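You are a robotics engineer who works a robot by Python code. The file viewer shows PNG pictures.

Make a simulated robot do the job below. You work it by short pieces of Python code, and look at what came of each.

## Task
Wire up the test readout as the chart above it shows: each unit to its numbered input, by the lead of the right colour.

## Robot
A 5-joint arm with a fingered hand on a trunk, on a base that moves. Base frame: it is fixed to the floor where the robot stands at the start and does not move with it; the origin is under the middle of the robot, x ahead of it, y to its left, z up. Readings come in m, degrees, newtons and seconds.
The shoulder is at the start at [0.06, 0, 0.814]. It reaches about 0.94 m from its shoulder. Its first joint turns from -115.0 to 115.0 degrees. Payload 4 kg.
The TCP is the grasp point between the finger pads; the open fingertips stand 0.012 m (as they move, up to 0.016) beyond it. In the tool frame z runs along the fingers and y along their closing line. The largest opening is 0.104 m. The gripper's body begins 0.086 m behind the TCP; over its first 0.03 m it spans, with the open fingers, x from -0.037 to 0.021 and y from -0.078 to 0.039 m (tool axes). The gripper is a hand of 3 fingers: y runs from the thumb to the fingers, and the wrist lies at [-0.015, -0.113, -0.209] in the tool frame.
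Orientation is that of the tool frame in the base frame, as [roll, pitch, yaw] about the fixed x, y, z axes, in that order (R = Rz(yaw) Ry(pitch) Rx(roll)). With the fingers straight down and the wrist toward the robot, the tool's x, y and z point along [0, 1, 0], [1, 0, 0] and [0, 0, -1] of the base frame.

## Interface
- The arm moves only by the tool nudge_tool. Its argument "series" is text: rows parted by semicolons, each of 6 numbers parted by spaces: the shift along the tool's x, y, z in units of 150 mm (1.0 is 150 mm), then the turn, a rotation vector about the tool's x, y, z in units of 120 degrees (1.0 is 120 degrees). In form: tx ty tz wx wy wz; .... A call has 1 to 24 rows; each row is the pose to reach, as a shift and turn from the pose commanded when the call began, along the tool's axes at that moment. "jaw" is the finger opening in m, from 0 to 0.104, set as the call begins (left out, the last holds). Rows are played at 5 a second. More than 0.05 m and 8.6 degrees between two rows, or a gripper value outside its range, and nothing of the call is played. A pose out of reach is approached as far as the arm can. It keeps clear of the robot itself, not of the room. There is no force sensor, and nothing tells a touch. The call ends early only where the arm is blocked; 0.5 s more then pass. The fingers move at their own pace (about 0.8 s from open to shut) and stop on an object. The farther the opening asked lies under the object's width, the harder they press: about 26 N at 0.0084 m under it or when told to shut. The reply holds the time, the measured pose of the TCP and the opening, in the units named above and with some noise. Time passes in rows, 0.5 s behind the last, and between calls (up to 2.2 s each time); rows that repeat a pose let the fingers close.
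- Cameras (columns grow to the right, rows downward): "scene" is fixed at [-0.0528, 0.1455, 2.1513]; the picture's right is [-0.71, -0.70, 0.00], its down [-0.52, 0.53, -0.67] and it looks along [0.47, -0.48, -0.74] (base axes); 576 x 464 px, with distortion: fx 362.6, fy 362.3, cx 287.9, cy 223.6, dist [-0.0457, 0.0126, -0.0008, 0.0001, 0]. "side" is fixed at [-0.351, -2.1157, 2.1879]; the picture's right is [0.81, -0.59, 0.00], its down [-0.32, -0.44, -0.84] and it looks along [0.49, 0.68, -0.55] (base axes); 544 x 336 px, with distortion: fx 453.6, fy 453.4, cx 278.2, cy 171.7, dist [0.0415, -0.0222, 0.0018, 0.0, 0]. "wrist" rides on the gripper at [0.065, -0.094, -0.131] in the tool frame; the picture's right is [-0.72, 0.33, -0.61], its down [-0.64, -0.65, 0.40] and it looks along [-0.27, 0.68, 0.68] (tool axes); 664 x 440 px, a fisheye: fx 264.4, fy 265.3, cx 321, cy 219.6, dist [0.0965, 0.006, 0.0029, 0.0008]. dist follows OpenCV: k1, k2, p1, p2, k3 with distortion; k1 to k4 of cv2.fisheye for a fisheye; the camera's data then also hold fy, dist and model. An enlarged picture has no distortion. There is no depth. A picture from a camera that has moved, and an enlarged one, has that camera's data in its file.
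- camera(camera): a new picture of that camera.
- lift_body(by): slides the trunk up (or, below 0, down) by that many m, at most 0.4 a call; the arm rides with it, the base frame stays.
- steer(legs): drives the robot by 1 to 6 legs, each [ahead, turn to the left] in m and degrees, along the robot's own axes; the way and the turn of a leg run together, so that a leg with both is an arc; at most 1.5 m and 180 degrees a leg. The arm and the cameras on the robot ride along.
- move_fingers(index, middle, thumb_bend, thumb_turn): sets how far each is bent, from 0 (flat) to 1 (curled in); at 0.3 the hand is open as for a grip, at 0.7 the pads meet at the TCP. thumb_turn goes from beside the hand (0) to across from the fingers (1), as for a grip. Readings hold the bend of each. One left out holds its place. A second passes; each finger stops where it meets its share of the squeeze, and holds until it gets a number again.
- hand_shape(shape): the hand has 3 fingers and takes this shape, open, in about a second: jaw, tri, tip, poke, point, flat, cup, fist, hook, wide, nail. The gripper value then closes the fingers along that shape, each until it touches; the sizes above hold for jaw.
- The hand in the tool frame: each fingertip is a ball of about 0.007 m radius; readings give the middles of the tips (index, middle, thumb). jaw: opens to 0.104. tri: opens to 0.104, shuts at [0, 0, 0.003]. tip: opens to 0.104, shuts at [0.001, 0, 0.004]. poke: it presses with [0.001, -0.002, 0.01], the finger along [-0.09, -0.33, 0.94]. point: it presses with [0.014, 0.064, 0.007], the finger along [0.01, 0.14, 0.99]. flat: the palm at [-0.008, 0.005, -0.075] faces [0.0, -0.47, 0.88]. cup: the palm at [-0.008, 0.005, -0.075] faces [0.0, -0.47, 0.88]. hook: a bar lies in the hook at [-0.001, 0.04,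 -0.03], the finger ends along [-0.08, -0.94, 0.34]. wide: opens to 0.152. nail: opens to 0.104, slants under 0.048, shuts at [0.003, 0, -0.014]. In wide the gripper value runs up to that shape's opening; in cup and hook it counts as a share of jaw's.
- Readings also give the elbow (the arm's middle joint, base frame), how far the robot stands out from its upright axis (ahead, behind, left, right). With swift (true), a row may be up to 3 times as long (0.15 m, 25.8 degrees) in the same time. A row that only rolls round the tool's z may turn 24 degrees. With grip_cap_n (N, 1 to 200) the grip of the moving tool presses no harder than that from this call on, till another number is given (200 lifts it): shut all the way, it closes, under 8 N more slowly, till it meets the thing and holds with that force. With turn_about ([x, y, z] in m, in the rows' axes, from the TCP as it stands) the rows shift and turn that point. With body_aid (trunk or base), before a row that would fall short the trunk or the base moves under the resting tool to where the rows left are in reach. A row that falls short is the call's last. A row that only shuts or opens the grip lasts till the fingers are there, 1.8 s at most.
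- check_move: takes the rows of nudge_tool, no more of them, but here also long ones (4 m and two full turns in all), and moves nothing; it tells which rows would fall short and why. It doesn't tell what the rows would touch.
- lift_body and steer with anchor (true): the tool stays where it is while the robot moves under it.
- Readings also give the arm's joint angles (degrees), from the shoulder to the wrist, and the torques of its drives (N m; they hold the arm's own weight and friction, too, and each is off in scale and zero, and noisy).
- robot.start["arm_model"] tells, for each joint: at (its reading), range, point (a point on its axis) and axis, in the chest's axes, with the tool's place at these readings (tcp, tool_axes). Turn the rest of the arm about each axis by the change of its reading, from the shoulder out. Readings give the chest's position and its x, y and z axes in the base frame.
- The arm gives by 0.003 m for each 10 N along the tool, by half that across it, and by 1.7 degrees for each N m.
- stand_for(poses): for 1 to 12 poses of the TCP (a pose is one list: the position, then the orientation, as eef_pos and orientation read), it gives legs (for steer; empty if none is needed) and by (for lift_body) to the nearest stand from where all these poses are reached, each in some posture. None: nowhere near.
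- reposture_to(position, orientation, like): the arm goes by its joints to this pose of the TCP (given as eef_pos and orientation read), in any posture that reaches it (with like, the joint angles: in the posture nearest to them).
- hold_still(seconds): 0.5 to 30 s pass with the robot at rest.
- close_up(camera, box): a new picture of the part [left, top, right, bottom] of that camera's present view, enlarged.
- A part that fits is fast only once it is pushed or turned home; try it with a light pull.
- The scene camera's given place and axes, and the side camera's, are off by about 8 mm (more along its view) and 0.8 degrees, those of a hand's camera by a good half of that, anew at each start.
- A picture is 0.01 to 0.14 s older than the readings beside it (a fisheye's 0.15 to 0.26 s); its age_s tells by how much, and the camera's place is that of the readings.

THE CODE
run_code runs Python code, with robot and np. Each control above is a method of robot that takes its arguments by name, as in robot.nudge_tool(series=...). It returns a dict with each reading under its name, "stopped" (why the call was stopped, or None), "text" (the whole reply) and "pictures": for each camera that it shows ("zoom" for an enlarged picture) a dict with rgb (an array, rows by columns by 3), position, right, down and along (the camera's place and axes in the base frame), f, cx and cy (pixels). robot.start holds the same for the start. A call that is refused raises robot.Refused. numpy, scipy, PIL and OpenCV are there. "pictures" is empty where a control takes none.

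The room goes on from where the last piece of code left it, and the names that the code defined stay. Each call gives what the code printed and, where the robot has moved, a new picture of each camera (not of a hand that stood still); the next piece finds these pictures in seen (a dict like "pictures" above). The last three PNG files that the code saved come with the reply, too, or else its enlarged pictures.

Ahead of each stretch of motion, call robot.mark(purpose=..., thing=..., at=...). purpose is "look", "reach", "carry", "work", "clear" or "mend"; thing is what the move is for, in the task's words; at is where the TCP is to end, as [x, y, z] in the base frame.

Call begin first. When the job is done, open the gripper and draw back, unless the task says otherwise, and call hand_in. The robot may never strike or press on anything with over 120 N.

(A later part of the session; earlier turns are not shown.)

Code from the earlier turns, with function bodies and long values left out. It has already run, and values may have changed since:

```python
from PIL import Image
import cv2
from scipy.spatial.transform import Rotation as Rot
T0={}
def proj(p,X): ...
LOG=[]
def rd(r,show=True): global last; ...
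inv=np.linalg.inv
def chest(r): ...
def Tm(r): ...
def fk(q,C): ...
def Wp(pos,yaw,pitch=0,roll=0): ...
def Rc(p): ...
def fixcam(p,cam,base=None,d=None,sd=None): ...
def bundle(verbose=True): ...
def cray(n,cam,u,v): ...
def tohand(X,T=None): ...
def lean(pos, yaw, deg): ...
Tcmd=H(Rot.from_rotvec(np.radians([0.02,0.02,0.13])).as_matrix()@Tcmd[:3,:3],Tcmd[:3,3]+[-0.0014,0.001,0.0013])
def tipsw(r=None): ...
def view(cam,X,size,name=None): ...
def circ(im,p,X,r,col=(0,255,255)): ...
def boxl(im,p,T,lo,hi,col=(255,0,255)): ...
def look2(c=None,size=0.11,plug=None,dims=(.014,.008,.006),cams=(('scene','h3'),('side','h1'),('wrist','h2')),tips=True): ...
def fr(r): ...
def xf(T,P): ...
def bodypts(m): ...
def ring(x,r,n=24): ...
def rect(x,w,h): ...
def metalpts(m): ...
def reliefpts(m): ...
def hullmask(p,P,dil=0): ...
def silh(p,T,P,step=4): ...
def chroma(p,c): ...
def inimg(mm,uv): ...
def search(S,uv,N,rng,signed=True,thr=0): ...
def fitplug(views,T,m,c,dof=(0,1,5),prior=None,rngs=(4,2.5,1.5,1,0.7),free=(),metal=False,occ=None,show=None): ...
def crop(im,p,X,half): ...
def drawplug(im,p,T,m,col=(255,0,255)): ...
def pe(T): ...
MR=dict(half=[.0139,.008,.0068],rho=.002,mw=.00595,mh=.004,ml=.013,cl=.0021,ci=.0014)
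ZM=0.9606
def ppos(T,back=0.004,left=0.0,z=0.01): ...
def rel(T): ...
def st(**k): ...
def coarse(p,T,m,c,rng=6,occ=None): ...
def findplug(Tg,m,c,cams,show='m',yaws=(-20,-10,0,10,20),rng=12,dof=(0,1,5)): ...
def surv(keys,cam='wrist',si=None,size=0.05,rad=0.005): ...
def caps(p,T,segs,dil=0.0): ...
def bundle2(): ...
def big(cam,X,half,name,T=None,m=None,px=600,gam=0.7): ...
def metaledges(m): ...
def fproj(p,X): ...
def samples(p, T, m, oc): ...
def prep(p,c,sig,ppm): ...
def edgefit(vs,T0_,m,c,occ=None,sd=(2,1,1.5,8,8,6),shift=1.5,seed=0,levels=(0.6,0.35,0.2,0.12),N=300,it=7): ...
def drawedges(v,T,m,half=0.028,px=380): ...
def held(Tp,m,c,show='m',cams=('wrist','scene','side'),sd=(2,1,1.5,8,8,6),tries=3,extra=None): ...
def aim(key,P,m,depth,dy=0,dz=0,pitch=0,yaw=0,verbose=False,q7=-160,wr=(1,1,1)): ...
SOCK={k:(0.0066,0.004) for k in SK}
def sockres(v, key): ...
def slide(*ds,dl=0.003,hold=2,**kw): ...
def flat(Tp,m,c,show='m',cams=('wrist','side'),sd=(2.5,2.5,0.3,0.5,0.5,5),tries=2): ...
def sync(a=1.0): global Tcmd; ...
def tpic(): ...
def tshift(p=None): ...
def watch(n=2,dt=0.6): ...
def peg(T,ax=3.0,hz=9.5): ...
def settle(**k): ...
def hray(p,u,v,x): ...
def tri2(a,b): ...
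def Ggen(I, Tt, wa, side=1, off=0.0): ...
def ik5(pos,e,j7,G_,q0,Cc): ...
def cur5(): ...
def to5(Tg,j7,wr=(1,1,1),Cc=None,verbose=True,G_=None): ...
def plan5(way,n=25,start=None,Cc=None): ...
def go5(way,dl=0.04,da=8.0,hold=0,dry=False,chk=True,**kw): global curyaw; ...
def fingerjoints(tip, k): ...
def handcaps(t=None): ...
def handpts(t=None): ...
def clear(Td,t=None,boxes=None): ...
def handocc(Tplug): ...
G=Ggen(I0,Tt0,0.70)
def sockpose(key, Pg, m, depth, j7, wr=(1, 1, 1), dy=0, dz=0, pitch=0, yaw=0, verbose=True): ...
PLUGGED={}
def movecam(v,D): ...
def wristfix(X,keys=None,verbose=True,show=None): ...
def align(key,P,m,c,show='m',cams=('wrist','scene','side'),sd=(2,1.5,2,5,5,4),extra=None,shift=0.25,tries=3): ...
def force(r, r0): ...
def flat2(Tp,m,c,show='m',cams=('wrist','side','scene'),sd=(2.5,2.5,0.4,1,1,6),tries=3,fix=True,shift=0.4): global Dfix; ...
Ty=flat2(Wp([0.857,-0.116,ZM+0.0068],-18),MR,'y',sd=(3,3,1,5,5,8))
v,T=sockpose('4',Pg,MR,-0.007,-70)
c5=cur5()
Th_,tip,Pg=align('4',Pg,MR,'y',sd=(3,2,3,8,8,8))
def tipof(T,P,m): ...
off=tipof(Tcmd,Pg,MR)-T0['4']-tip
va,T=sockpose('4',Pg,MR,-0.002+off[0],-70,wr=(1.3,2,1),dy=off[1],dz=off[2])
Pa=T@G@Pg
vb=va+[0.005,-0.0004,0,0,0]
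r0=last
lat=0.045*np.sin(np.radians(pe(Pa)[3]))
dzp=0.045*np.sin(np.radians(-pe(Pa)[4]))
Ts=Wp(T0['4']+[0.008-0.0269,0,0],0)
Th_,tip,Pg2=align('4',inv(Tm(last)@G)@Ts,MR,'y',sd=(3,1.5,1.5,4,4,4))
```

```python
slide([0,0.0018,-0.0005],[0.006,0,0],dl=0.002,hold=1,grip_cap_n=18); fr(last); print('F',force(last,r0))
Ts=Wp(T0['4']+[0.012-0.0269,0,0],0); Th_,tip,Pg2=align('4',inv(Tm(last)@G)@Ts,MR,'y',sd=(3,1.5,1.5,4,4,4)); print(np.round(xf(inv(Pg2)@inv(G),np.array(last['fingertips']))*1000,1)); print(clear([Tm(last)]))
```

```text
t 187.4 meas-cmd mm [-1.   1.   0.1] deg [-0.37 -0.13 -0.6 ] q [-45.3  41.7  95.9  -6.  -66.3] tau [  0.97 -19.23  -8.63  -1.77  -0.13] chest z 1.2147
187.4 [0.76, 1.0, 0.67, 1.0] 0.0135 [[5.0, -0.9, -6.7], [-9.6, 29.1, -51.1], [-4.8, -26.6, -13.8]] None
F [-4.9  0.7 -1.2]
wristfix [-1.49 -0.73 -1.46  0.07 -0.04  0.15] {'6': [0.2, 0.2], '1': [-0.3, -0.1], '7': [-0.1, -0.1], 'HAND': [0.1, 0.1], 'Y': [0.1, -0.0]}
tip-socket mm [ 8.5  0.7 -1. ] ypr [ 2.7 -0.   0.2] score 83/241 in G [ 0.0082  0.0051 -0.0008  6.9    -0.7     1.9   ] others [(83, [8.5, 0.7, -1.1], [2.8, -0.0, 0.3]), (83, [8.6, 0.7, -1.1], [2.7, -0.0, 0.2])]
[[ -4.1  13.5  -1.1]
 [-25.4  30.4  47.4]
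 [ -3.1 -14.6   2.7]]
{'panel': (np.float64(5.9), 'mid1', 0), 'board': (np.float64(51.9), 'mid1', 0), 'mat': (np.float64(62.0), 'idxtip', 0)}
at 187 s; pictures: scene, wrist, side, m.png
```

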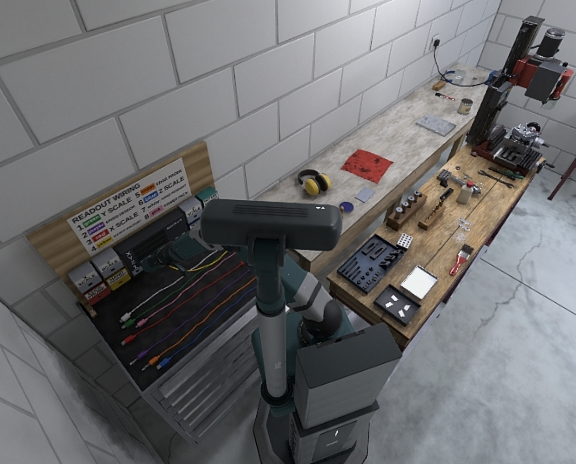

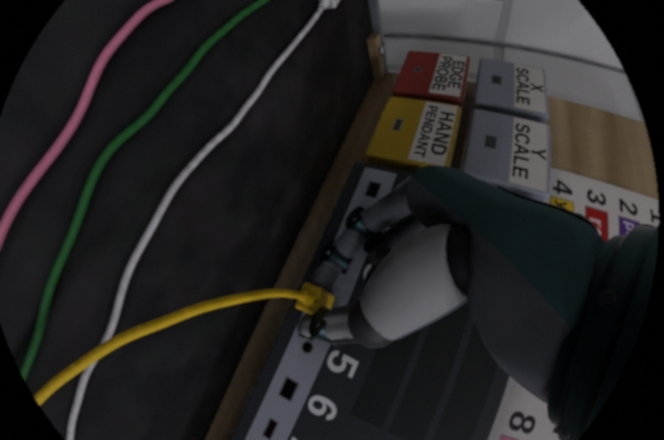

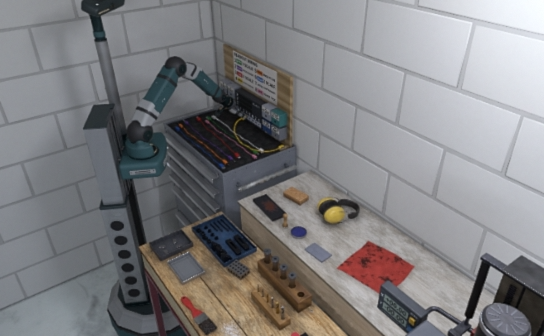

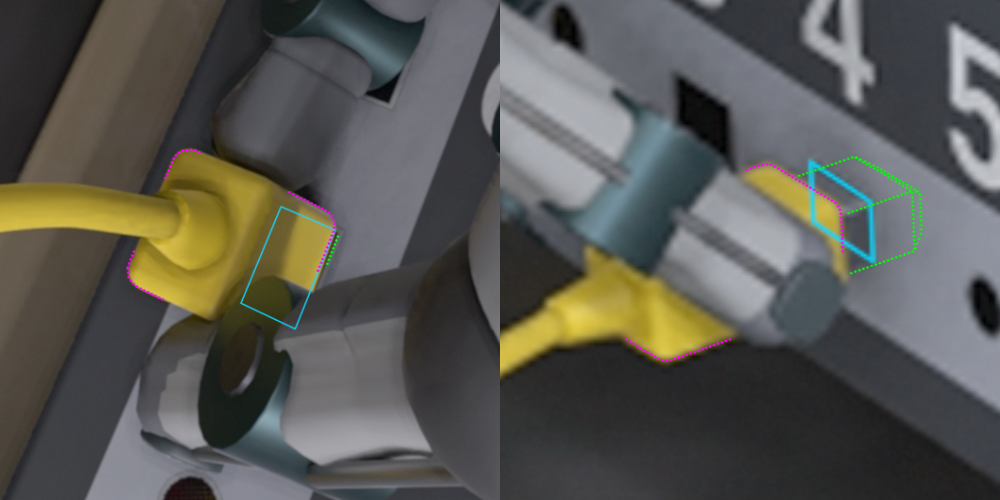

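```python
robot.mark(purpose="work",thing="press the yellow plug home in input 4",at=[0.858,-0.116,1.034])
st(thumb_bend=0.48)
Ts=Wp(T0['4']+[0.008-0.0269,0,0],0)
print(np.round(xf(inv(Ts),xf(Tcmd,np.array(last['fingertips'])))*1000,1))
slide([-0.002,0.002,0],[-0.012,0,0],[-0.005,-0.003,0],dl=0.006,hold=1); fr(last); print('F',force(last,r0))
Th_,tip,Pg2=align('4',inv(Tm(last)@G)@Ts,MR,'y',sd=(2,1.5,1.5,4,4,4)); print(np.round(xf(inv(Pg2)@inv(G),np.array(last['fingertips']))*1000,1))
```

```text
188.7 [0.76, 1.0, 0.55, 1.0] 0.0196 [[5.0, -0.9, -6.7], [-9.6, 29.1, -51.1], [-0.3, -33.4, -20.7]] None
    [ -0.46 -19.27  -6.47  -0.78   0.08]
[[ -1.7  12.3  -0.8]
 [-23.8  27.6  47.9]
 [ -6.9 -22.9   2.2]]
t 189.8 meas-cmd mm [ 0.3  1.8 -0.7] deg [-0.3  -0.15 -0.33] q [-45.8  39.7 100.1  -8.2 -66.2] tau [ -0.21 -18.63  -6.63  -0.7    0.07] chest z 1.214
189.8 [0.76, 1.0, 0.54, 1.0] 0.0185 [[5.0, -0.9, -6.7], [-9.6, 29.1, -51.1], [-0.7, -31.1, -19.8]] None
F [ 2.3  0.7 -2.6]
wristfix [-0.21  0.58 -0.    0.01 -0.08  0.08] {'6': [0.2, 0.2], '7': [-0.2, -0.1], 'HAND': [0.1, 0.0], 'Y': [-0.0, -0.1]}
tip-socket mm [ 8.7  0.3 -0.8] ypr [ 2.4 -0.3 -0.5] score 112/301 in G [ 0.0247  0.0049 -0.0012  6.3    -0.9     1.2   ] others [(112, [8.7, 0.3, -0.8], [2.4, -0.3, -0.5]), (112, [8.7, 0.3, -0.8], [2.4, -0.3, -0.5])]
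[[-20.7  15.5  -0.3]
 [-42.   31.6  48.4]
 [-26.6 -17.2   3. ]]
at 190 s; pictures: scene, wrist, side, m.png
```

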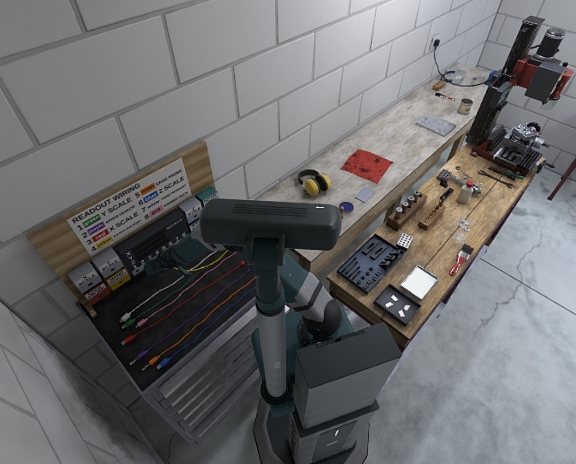

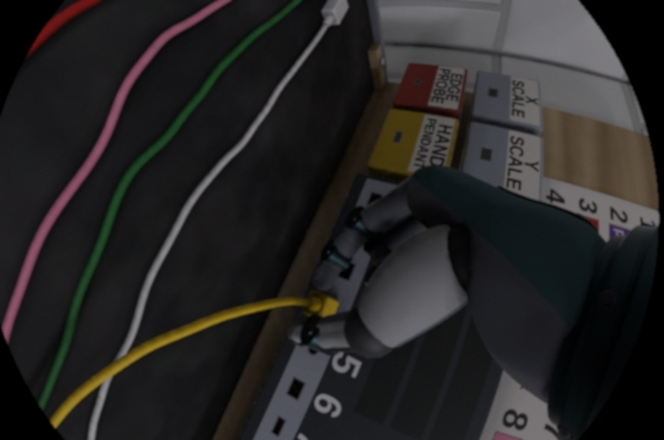

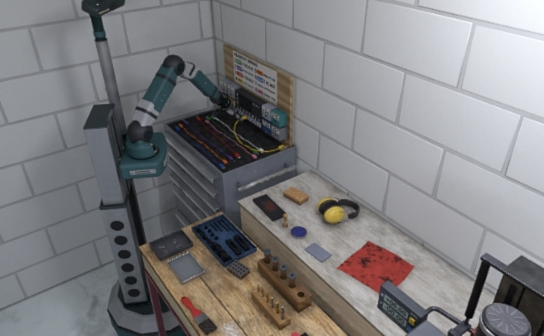

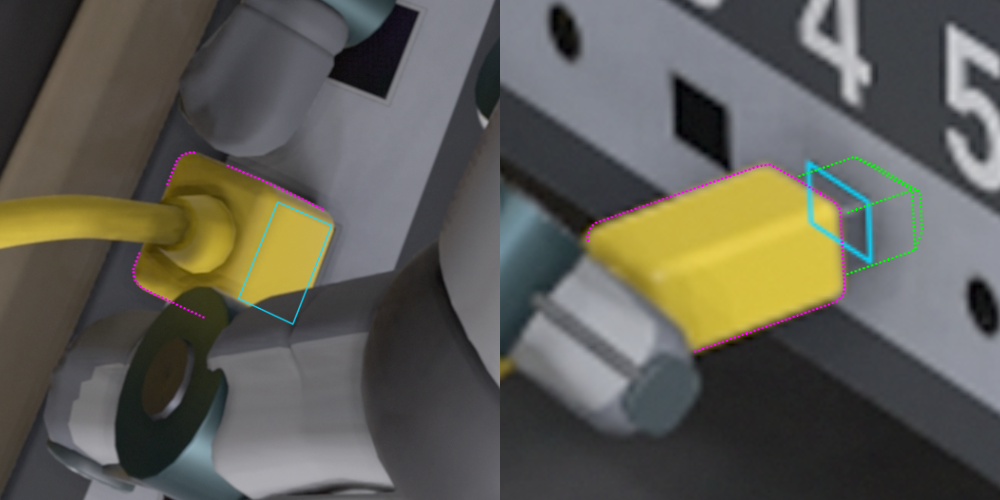

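```python
slide([-0.002,-0.005,0.0005],dl=0.003,hold=0)
st(thumb_bend=0.68); r0=last
print(np.round(xf(inv(Th_),tipsw())*1000,1))
slide([0.009,0,0],dl=0.002,hold=1); fr(last); print('F',force(last,r0))
Ts=Wp(T0['4']+[0.011-0.0269,0,0],0); Th_,tip,Pg2=align('4',inv(Tm(last)@G)@Ts,MR,'y',sd=(3,1.5,1.5,4,4,4)); print(np.round(xf(inv(Pg2)@inv(G),np.array(last['fingertips']))*1000,1))
```

```text
t 190.8 meas-cmd mm [-0.1  1.8 -1. ] deg [-0.47 -0.21 -0.46] q [-45.5  39.2 100.9  -8.5 -66.4] tau [ -0.36 -18.47  -6.23  -0.75   0.07] chest z 1.214
192.1 [0.75, 1.0, 0.7, 1.0] 0.0016 [[6.0, 1.6, -4.4], [-9.6, 29.1, -51.1], [-0.2, -14.6, -5.2]] None
    [ -1.21 -18.56  -7.97  -1.58  -0.01]
[[-23.7  10.6  -0.4]
 [-45.8  23.7  49.7]
 [-20.2  -6.4  -0.7]]
t 193.8 meas-cmd mm [-7.9 -0.2 -0.5] deg [-0.57  0.24 -0.87] q [-45.1  39.7  99.8  -7.4 -66.3] tau [  3.22 -20.68 -14.46  -4.27  -0.56] chest z 1.2145
193.8 [0.75, 1.0, 0.7, 1.0] 0.0019 [[6.0, 1.6, -4.4], [-9.6, 29.1, -51.1], [2.0, -15.1, -6.2]] None
F [-18.    2.2   1.7]
wristfix [-1.18  0.74 -0.37  0.05 -0.06  0.09] {'6': [0.1, 0.2], '7': [-0.1, -0.1], 'HAND': [0.1, 0.0], 'Y': [-0.1, -0.1]}
tip-socket mm [ 9.   1.2 -0.9] ypr [ 3.4 -2.   2. ] score 80/245 in G [ 0.0268  0.0125 -0.0022  7.8    -3.1     3.9   ] others [(80, [9.0, 1.4, -1.1], [3.8, -1.9, 1.7]), (80, [9.0, 1.3, -1.0], [3.7, -1.9, 1.7])]
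[[-22.3  11.9  -0.2]
 [-42.3  27.8  50. ]
 [-21.5  -5.3  -0.7]]
at 194 s; pictures: scene, wrist, side, m.png
```

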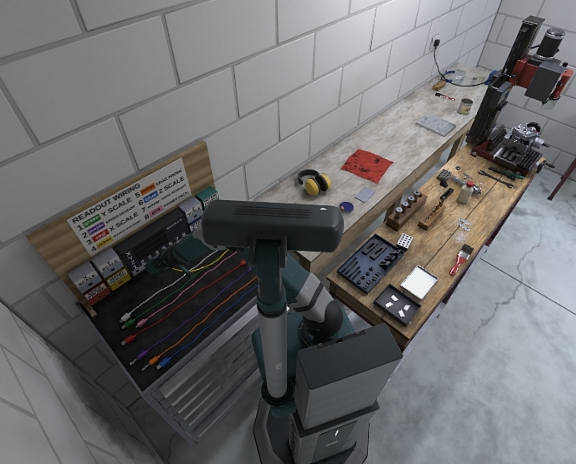

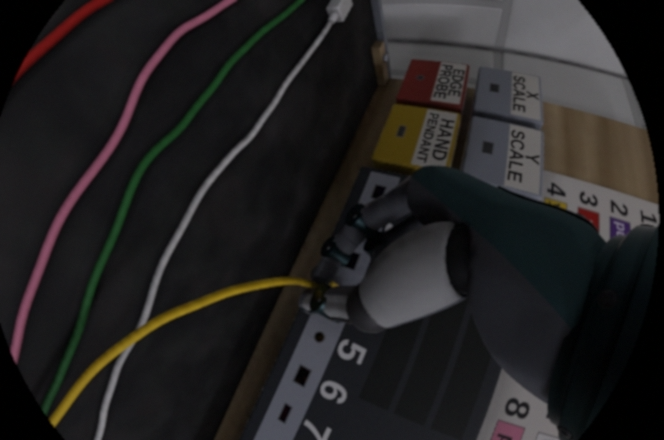

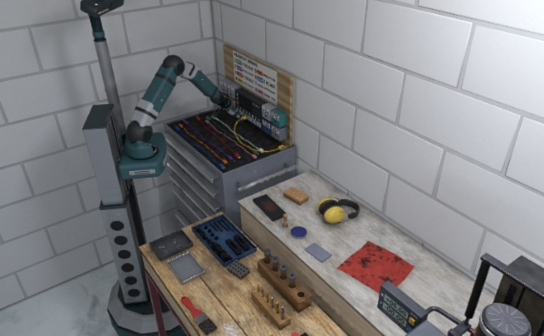

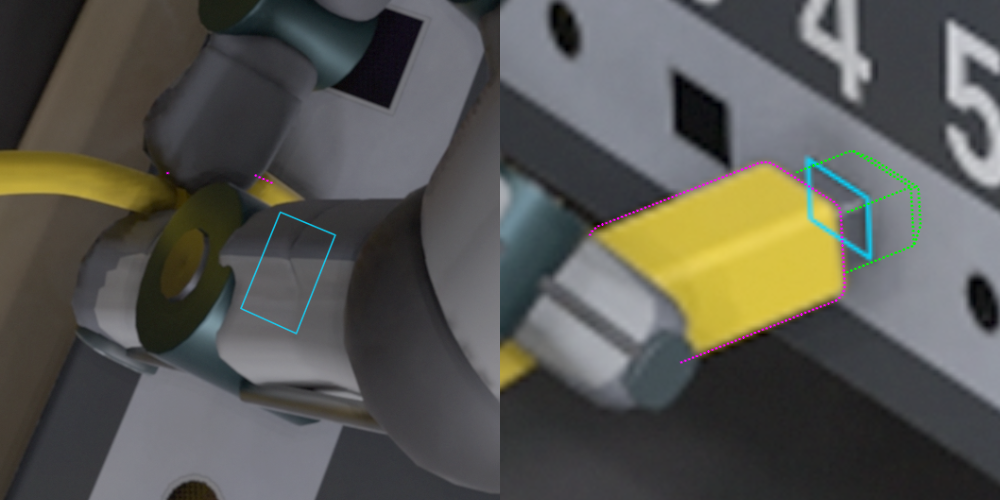

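```python
D=wristfix(Th_[:3,3]); ims=[]
for k in('3','6','7','5','HAND','Y'):
    v=movecam(view('wrist',T0[k],0.03),D); uv=proj(v,T0[k])[0]; ppm=v['f']/((T0[k]-v['position'])@v['along'])/1000; s=400/(22*ppm)
    A=np.array([[s,0,200-s*uv[0]],[0,s,200-s*uv[1]]]); im=cv2.warpAffine(v['rgb'],A,(400,400),flags=cv2.INTER_CUBIC).astype(np.float32)
    im=np.clip(255*(im/90.)**0.6,0,255).astype(np.uint8); w,h=SOCK[k]
    for dep,col in((0.0085,(0,255,0)),(0.013,(255,0,255))):
        for u in proj(v,T0[k]+np.array([[dep,a*w,b*h] for a in(-1,1) for b in(-1,1)]))*s+A[:,2]: cv2.circle(im,(int(u[0]),int(u[1])),2,col,-1)
    ims.append(im)
Image.fromarray(np.vstack([np.hstack(ims[:3]),np.hstack(ims[3:])])).save('m.png')
```

```text
wristfix [-1.17  0.73 -0.38  0.05 -0.06  0.09] {'6': [0.1, 0.2], '7': [-0.1, -0.1], 'HAND': [0.1, 0.0], 'Y': [-0.1, -0.1]}
at 194 s; pictures: m.png
```

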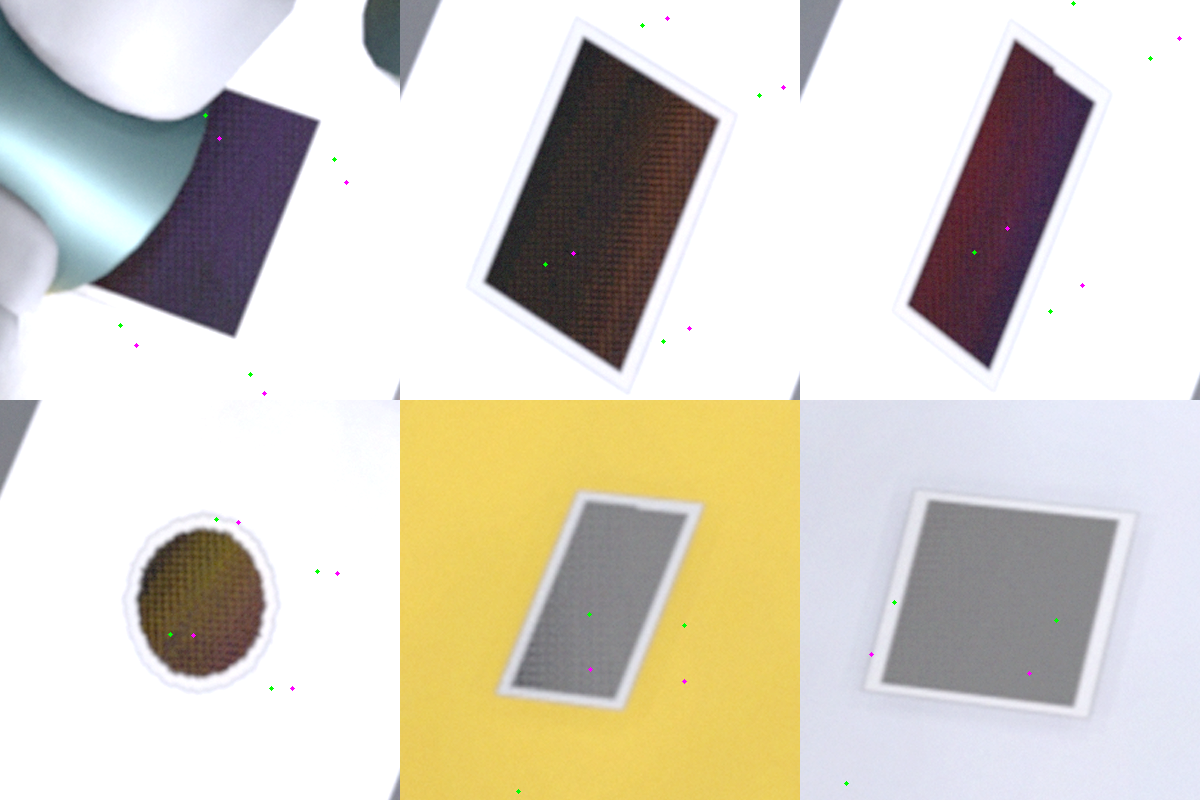

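```python
def sidepic(key,name=None,half=0.025,cam='side'):
    return big(cam,T0[key]-[0.01,0,0],half,name or 'tmp',px=400)['rgb']
a=sidepic('4'); rfree=[r for r in LOG if r['time_s']==190.8][0]
slide([0,0.003,0.0005],dl=0.0015,hold=1); fr(last); print('F',force(last,rfree))
b=sidepic('4')
Ts=Wp(T0['4']+[0.010-0.0269,0,0],0); Th_,tip,Pg2=align('4',inv(Tm(last)@G)@Ts,MR,'y',sd=(3,0.5,0.5,4,4,4))
Image.fromarray(np.hstack([a,b])).save('h1.png')
```

```text
t 195.1 meas-cmd mm [-5.6 -4.1 -0.2] deg [-0.39  0.08 -0.86] q [-45.2  39.9  99.4  -7.3 -66.2] tau [ -1.98 -19.76 -11.91  -3.11  -0.29] chest z 1.2146
195.1 [0.74, 1.0, 0.66, 1.0] 0.0015 [[6.6, 0.8, -3.4], [-9.6, 29.1, -51.1], [-0.8, -14.5, -5.7]] None
F [-14.2  -5.8   2. ]
wristfix [-2.17 -0.11 -0.14  0.08 -0.06  0.13] {'6': [0.1, 0.2], '7': [-0.2, -0.1], 'HAND': [0.1, -0.0], 'Y': [-0.0, -0.1]}
tip-socket mm [13.2 -0.  -0.2] ypr [ 0.1 -0.6 -1.6] score 96/249 in G [ 0.0295  0.0147 -0.0017  4.5    -1.4     0.1   ] others [(96, [13.2, -0.0, -0.2], [0.1, -0.6, -1.7]), (96, [13.2, -0.1, -0.2], [0.0, -0.6, -1.7])]
at 195 s; pictures: scene, wrist, side, tmp.png, m.png, h1.png
```

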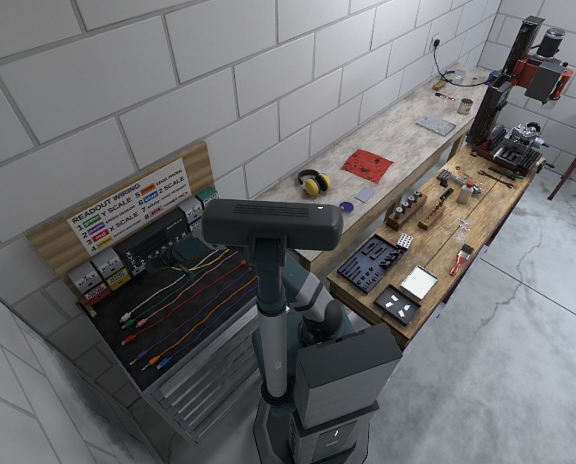

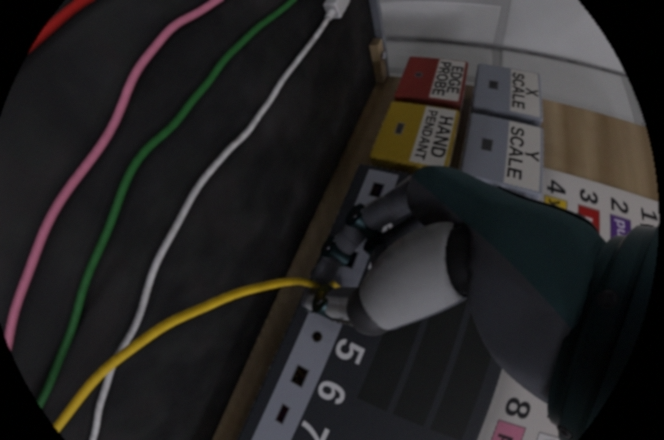

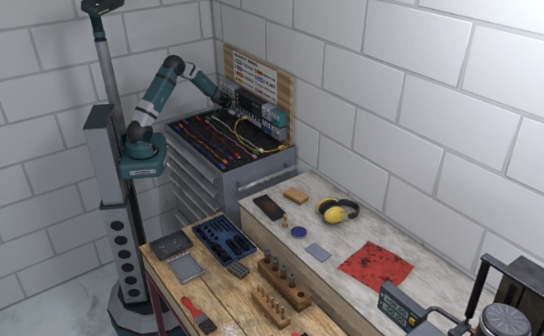

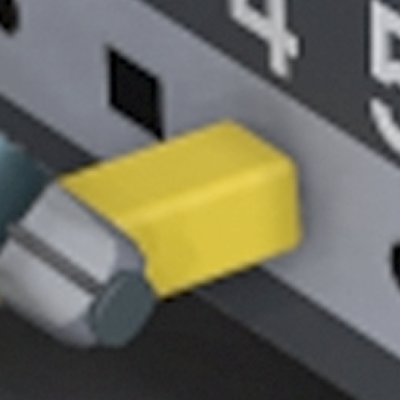

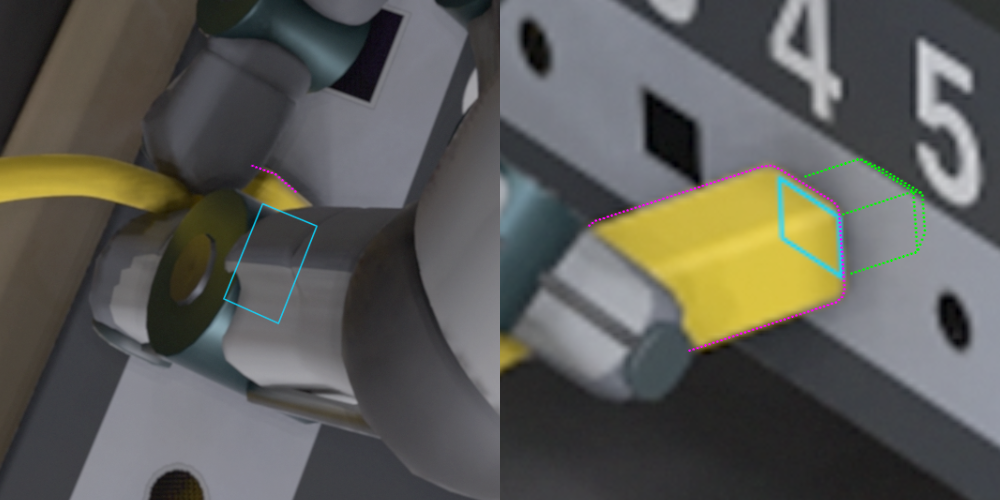

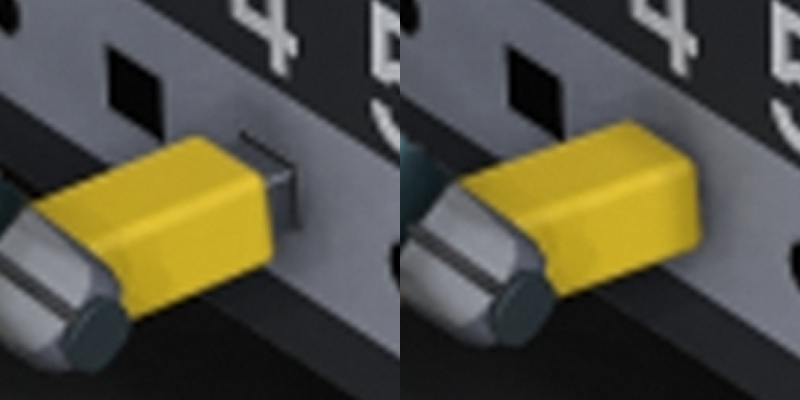

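```python
robot.mark(purpose="work",thing="light pull on the yellow plug in input 4",at=[0.85,-0.12,1.034])
slide([-0.006,-0.0035,0],[-0.006,0,0],dl=0.003,hold=0); fr(last); print('F',force(last,rfree))
b=sidepic('4'); Th_,tip,Pg2=align('4',inv(Tm(last)@G)@Wp(T0['4']+[0.013-0.0269,0,0],0),MR,'y',sd=(3,0.5,0.5,4,4,4))
```

```text
t 196.6 meas-cmd mm [ 1.8 -0.3 -0.7] deg [-0.38 -0.44 -0.53] q [-45.3  38.8 101.3  -8.7 -66.4] tau [ -3.6  -17.12  -5.56  -0.26   0.2 ] chest z 1.213
196.6 [0.74, 1.0, 0.66, 1.0] 0.0005 [[6.3, 2.1, -1.8], [-9.6, 29.1, -51.1], [-3.0, -11.2, -5.3]] None
F [ 2.8 -4.1  1. ]
wristfix [-1.74 -0.19 -1.16  0.07 -0.02  0.05] {'5': [0.1, 0.0], '6': [0.1, 0.2], '7': [-0.2, -0.1], 'HAND': [0.1, -0.0], 'Y': [-0.1, -0.0]}
tip-socket mm [12.9 -1.2 -0.2] ypr [-4.4 -0.3 -2.3] score 95/265 in G [ 0.0333  0.0156 -0.0002 -0.3    -0.5    -0.6   ] others [(95, [12.9, -1.2, -0.2], [-4.4, -0.3, -2.3]), (95, [12.9, -1.2, -0.2], [-4.4, -0.3, -2.3])]
at 197 s; pictures: scene, wrist, side, tmp.png, m.png
```

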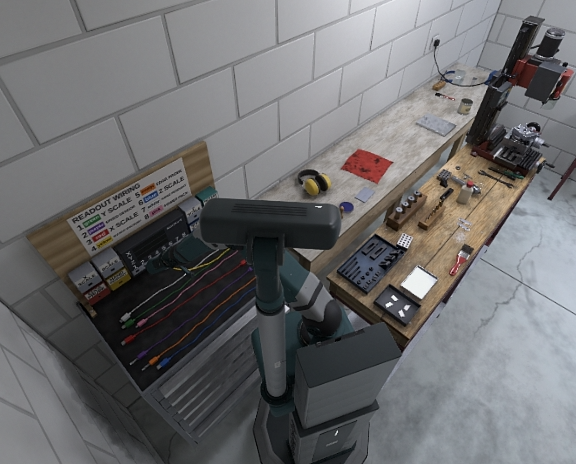

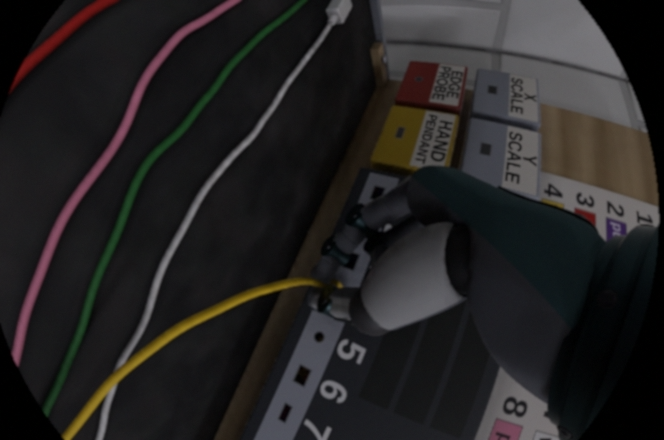

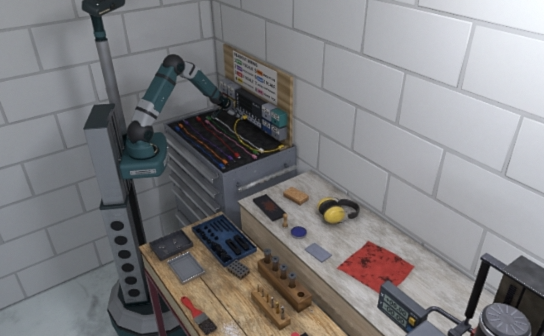

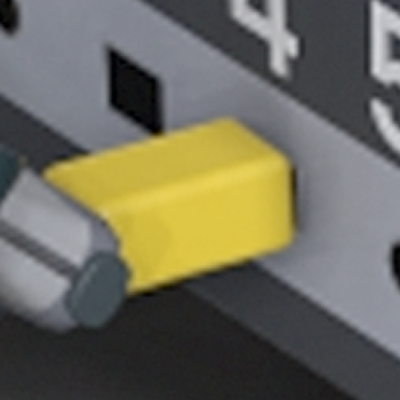

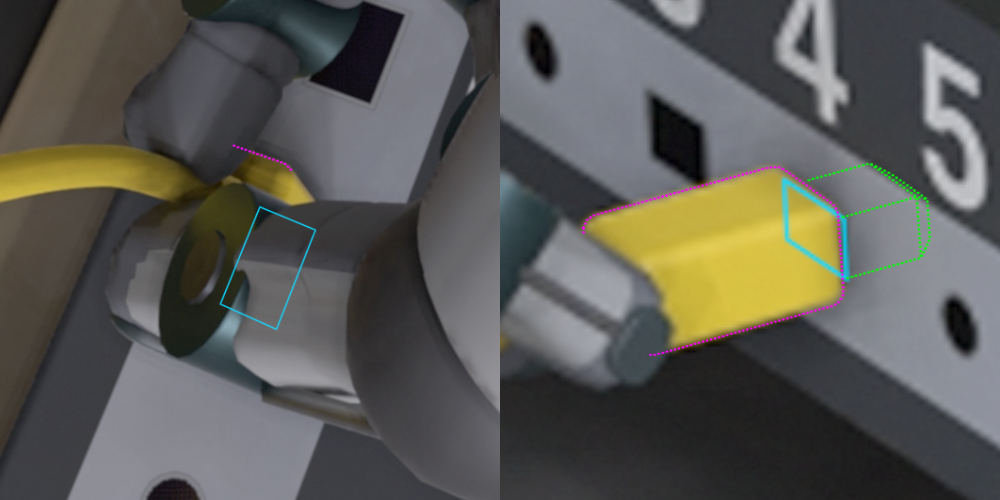

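```python
robot.mark(purpose="clear",thing="yellow plug in input 4",at=[0.82,-0.12,1.07])
st(index=0.765,thumb_bend=0.38)
c5=cur5(); go5([c5+[-0.008,0.002,0.015,0,0],c5+[-0.03,-0.005,0.04,4,0]],hold=2); fr(last)
PLUGGED['4']='y'
Th_,tip,_=align('4',inv(Tm(last)@G)@Wp(T0['4']+[0.013-0.0269,0,0],0),MR,'y',sd=(2,0.5,0.5,4,4,4))
big('side',np.array([0.8,-0.3,0.97]),0.2,'h1',px=900); big('scene',np.array([0.8,-0.3,0.97]),0.2,'h3',px=900)
```

```text
197.9 [0.76, 1.0, 0.42, 0.99] 0.0293 [[4.7, -1.5, -8.5], [-9.6, 29.1, -51.1], [-0.3, -41.2, -27.7]] None
    [ -0.22 -17.71  -6.4   -0.77   0.07]
clear mm {'panel': (np.float64(28.7), 'mid1', 0), 'board': (np.float64(74.7), 'mid1', 0), 'mat': (np.float64(63.9), 'idxtip', 0)}
t 198.8 meas-cmd mm [ 1.5  1.5 -0.3] deg [-0.04  0.    0.23] q [-45.8  31.  105.3  -0.8 -66.6] tau [  0.07 -16.38  -6.79  -0.62   0.1 ] chest z 1.2139
198.8 [0.76, 1.0, 0.42, 0.99] 0.0293 [[4.7, -1.5, -8.5], [-9.6, 29.1, -51.1], [-0.3, -41.2, -27.7]] None
wristfix [-2.23 -1.96  0.09  0.03 -0.01 -0.16] {'5': [0.0, -0.0], '2': [-0.1, -0.1], '1': [0.1, 0.1], '7': [0.0, -0.0], '8': [-0.1, 0.1], 'HAND': [0.0, -0.1], 'Y': [-0.0, -0.0]}
tip-socket mm [13.  -0.2 -0.3] ypr [ 0.9  1.1 -1.3] score 154/337 in G [ 0.0666  0.0233 -0.0357  4.6    -3.4     1.9   ] others [(154, [13.0, -0.2, -0.3], [0.9, 1.1, -1.3]), (154, [13.0, -0.1, -0.3], [0.9, 1.1, -1.3])]
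at 199 s; pictures: scene, wrist, side, m.png, h1.png, h3.png
```

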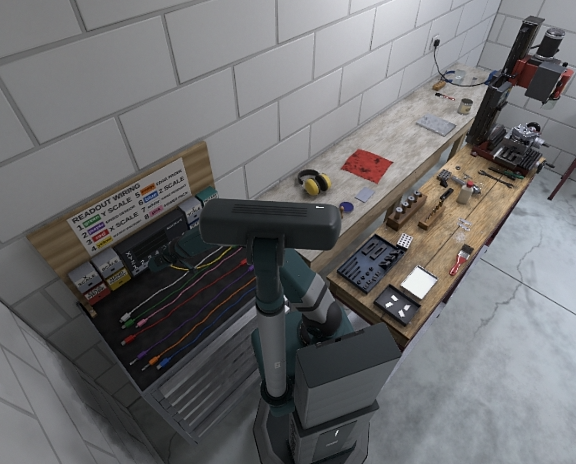

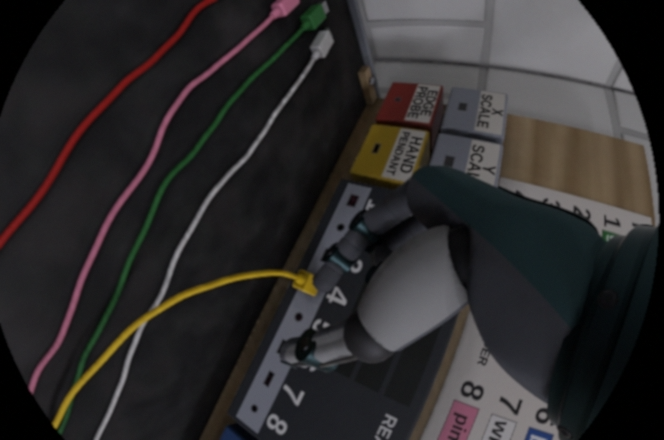

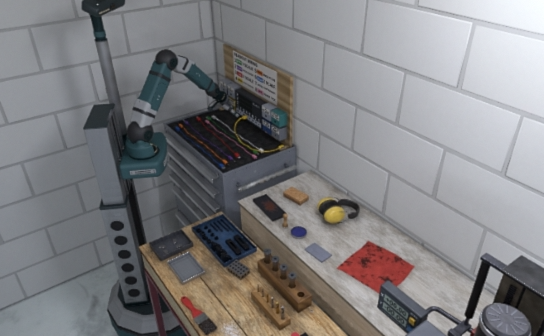

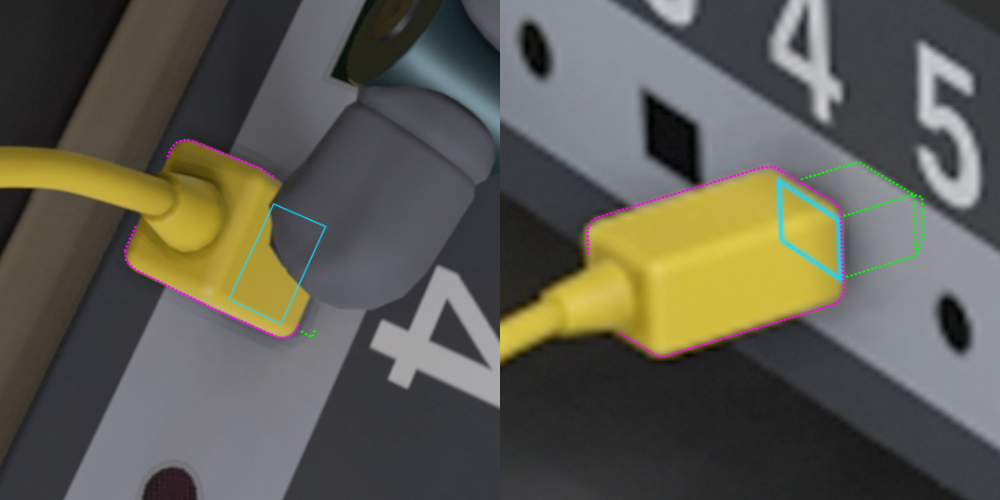

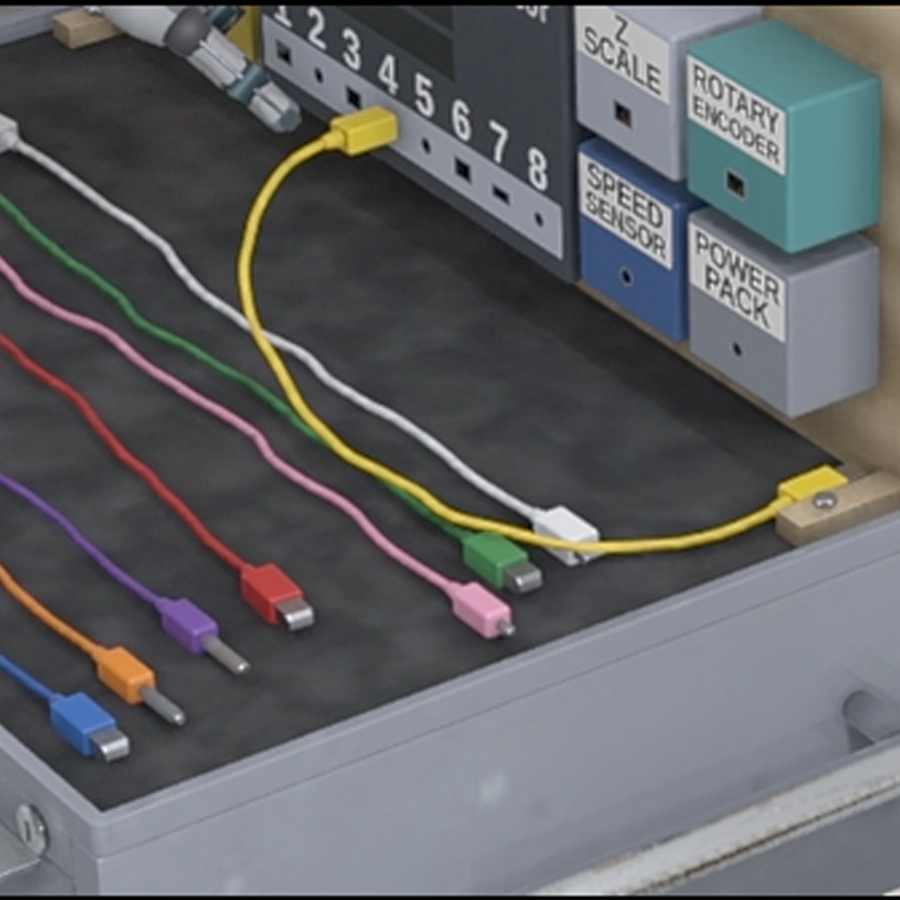

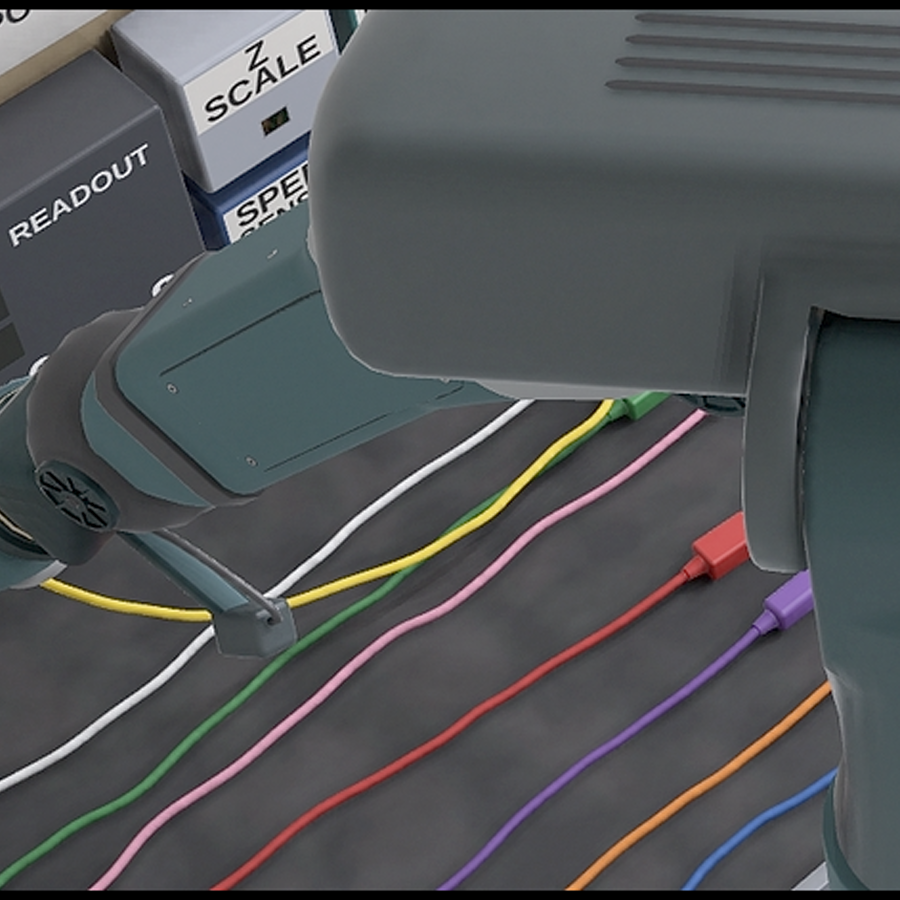

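```python
def ortho(cam,x0,x1,y0,y1,z,ppm=2.0,tile=0.16):
    # top-down picture of the plane at height z (panel up, +Y to the left) from zoomed tiles
    Hh=int((x1-x0)*1000*ppm); Ww=int((y1-y0)*1000*ppm); X,Y=np.meshgrid(x1-(np.arange(Hh)+.5)/ppm/1000,y1-(np.arange(Ww)+.5)/ppm/1000,indexing='ij'); out=np.zeros((Hh,Ww,3),np.uint8)
    nx=int(np.ceil((x1-x0)/tile)); ny=int(np.ceil((y1-y0)/tile))
    for i in range(nx):
        for j in range(ny):
            sl=(slice(i*Hh//nx,(i+1)*Hh//nx),slice(j*Ww//ny,(j+1)*Ww//ny)); P_=np.stack([X[sl],Y[sl],np.full(X[sl].shape,z)],-1); c=P_.reshape(-1,3).mean(0)
            v=view(cam,c,tile*1.55)
            if v is None: continue
            v['R']=Rc(v); uv=fproj(v,P_).astype(np.float32); out[sl]=cv2.remap(v['rgb'],uv[...,0],uv[...,1],cv2.INTER_CUBIC)
    out=(255*(out/255.)**0.75).astype(np.uint8); out=np.ascontiguousarray(out)
    st_=0.05 if ppm<3 else 0.02
    for x in np.arange(np.ceil(x0/st_)*st_,x1,st_):
        r=int((x1-x)*1000*ppm); cv2.putText(out,'%.2f'%x,(2,r+4),cv2.FONT_HERSHEY_SIMPLEX,0.4,(0,255,255),1)
        for y in np.arange(np.ceil(y0/st_)*st_,y1,st_): cv2.circle(out,(int((y1-y)*1000*ppm),r),1,(0,255,255),-1)
    for y in np.arange(np.ceil(y0/st_)*st_,y1,st_): cv2.putText(out,'%.2f'%y,(int((y1-y)*1000*ppm)-18,Hh-4),cv2.FONT_HERSHEY_SIMPLEX,0.4,(0,255,255),1)
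    return out
Image.fromarray(ortho('side',0.70,0.95,-0.49,-0.25,ZM+0.005,4.0,0.08)).save('h1.png')
big('side',np.array([0.80,-0.405,0.967]),0.03,'h2',px=600,gam=1.0)
Image.fromarray(ortho('side',0.50,0.95,-0.49,0.23,ZM+0.004,1.6)).save('h3.png')
```

```text
at 199 s; pictures: h1.png, h2.png, h3.png
```

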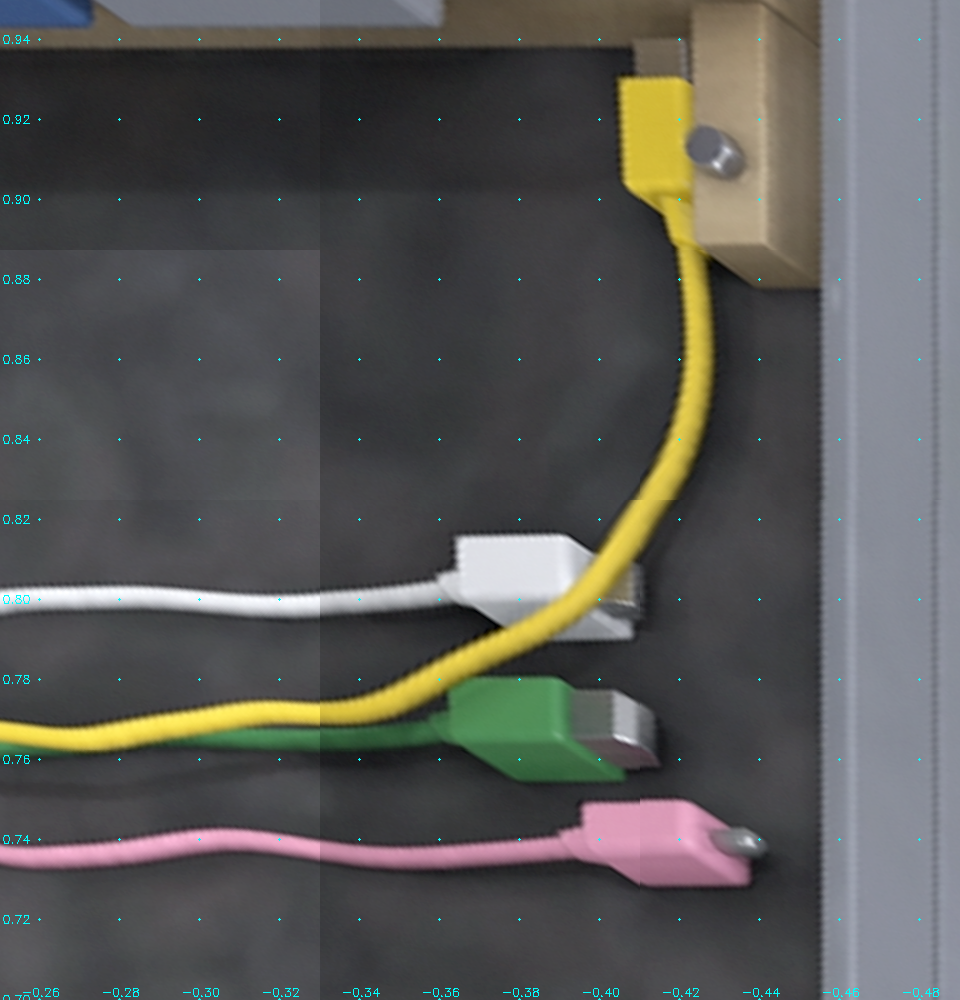

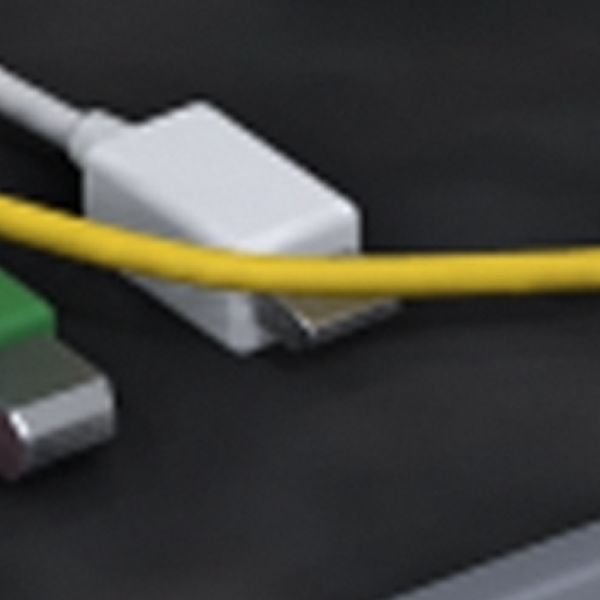

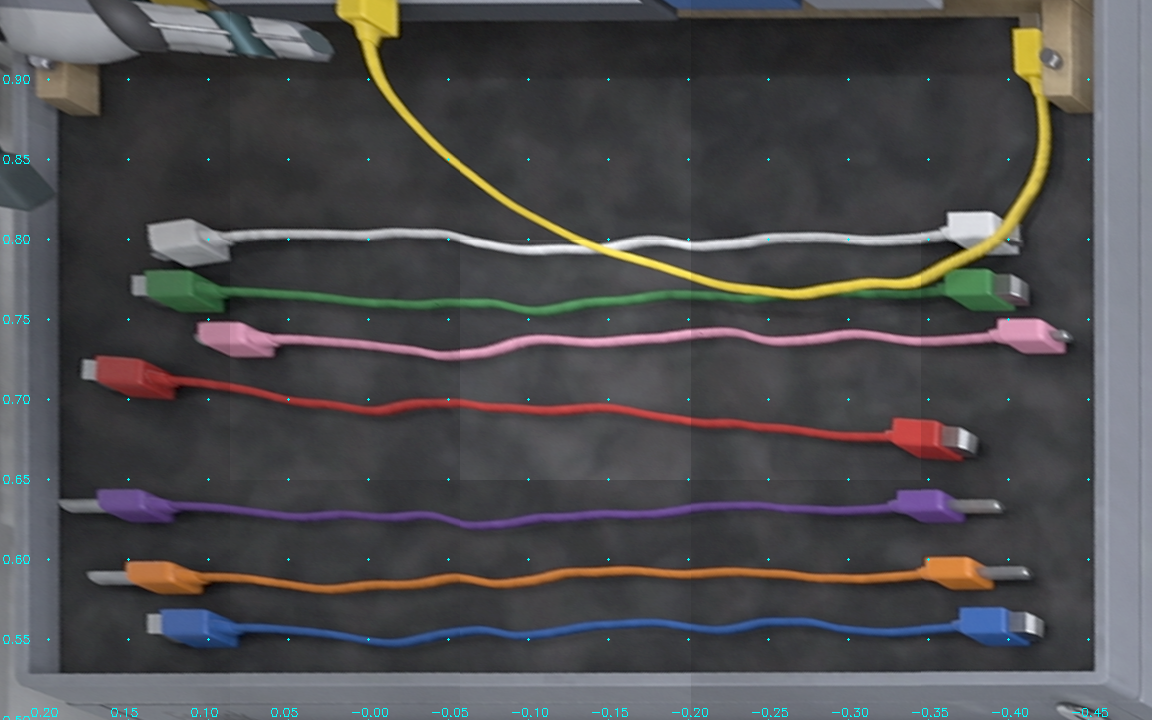

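```python
Tr=findplug(Wp([0.673,-0.354,ZM+0.0068],-93),MR,'r',('side',),yaws=(-8,0,8))
I1=np.array([0.005,-0.002,-0.0093]); T1=np.array([-0.001,-0.0305,-0.018])
def pickpose(Tp,j7,a=-0.008,z=0.0095,left=0.0015,I=None,Tt=None,dyaw=0,roll=0,Cc=None):
    I=I1 if I is None else I; Tt=T1 if Tt is None else Tt
    pos=xf(Tp,[a,left,0])[0]; pos[2]=ZM+z; yaw=pe(Tp)[3]+dyaw; Cc=chest(last) if Cc is None else Cc
    def f(wa):
        G_=Ggen(I,Tt,wa); v=to5(Wp(pos,yaw,0,roll),j7,(1,1,1),Cc,False,G_); q,_=ik5(v[:3],v[3],v[4],G_,np.array([0,40,80.]),Cc)
        return np.linalg.norm(Rot.from_matrix(Wp(pos,yaw,0,roll)[:3,:3].T@(fk(q,Cc)@G_)[:3,:3]).as_rotvec()),G_,v,q
    from scipy.optimize import minimize_scalar
    s=minimize_scalar(lambda w:f(w)[0],bounds=(-0.6,0.76),method='bounded',options={'xatol':2e-3}); e,G_,v,q=f(s.x)
    print('wa %.2f residual %.1f deg'%(s.x,np.degrees(e)),'e,j7',np.round(v[3:],1),'q',np.round(q,1),'G',pe(fk(q,Cc)@G_))
    return G_,v
Gn,vp=pickpose(Tr,0); G=Gn; print(cur5())
c5=cur5()
Td=go5([[0.76,-0.20,1.075,55,-45],vp+[0,0.01,0.06,-3,-5],vp+[0,0,0.018,0,0]],dry=True)
```

```text
found [  0.673   -0.3542   0.9674 -94.       0.       0.    ] err 0.01
wa 0.04 residual 0.0 deg e,j7 [73.2  4. ] q [-16.3  33.5 114.2  15.6   4. ] G [  0.6751  -0.3463   0.9701 -94.       0.       0.    ]
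[  0.8153  -0.1284   1.0723  45.6297 -66.5499]
ok True worst mm 0.0 qmin [-46.  21. 105.  -1. -67.] qmax [-16.  31. 117.  20.   4.] end [  0.6751  -0.3463   0.9881 -94.       0.       0.    ]
clear mm {'panel': (np.float64(57.6), 'mid1', 0), 'board': (np.float64(103.6), 'mid1', 0), 'mat': (np.float64(19.9), 'idxtip', 74)}
at 199 s; pictures: m.png
```

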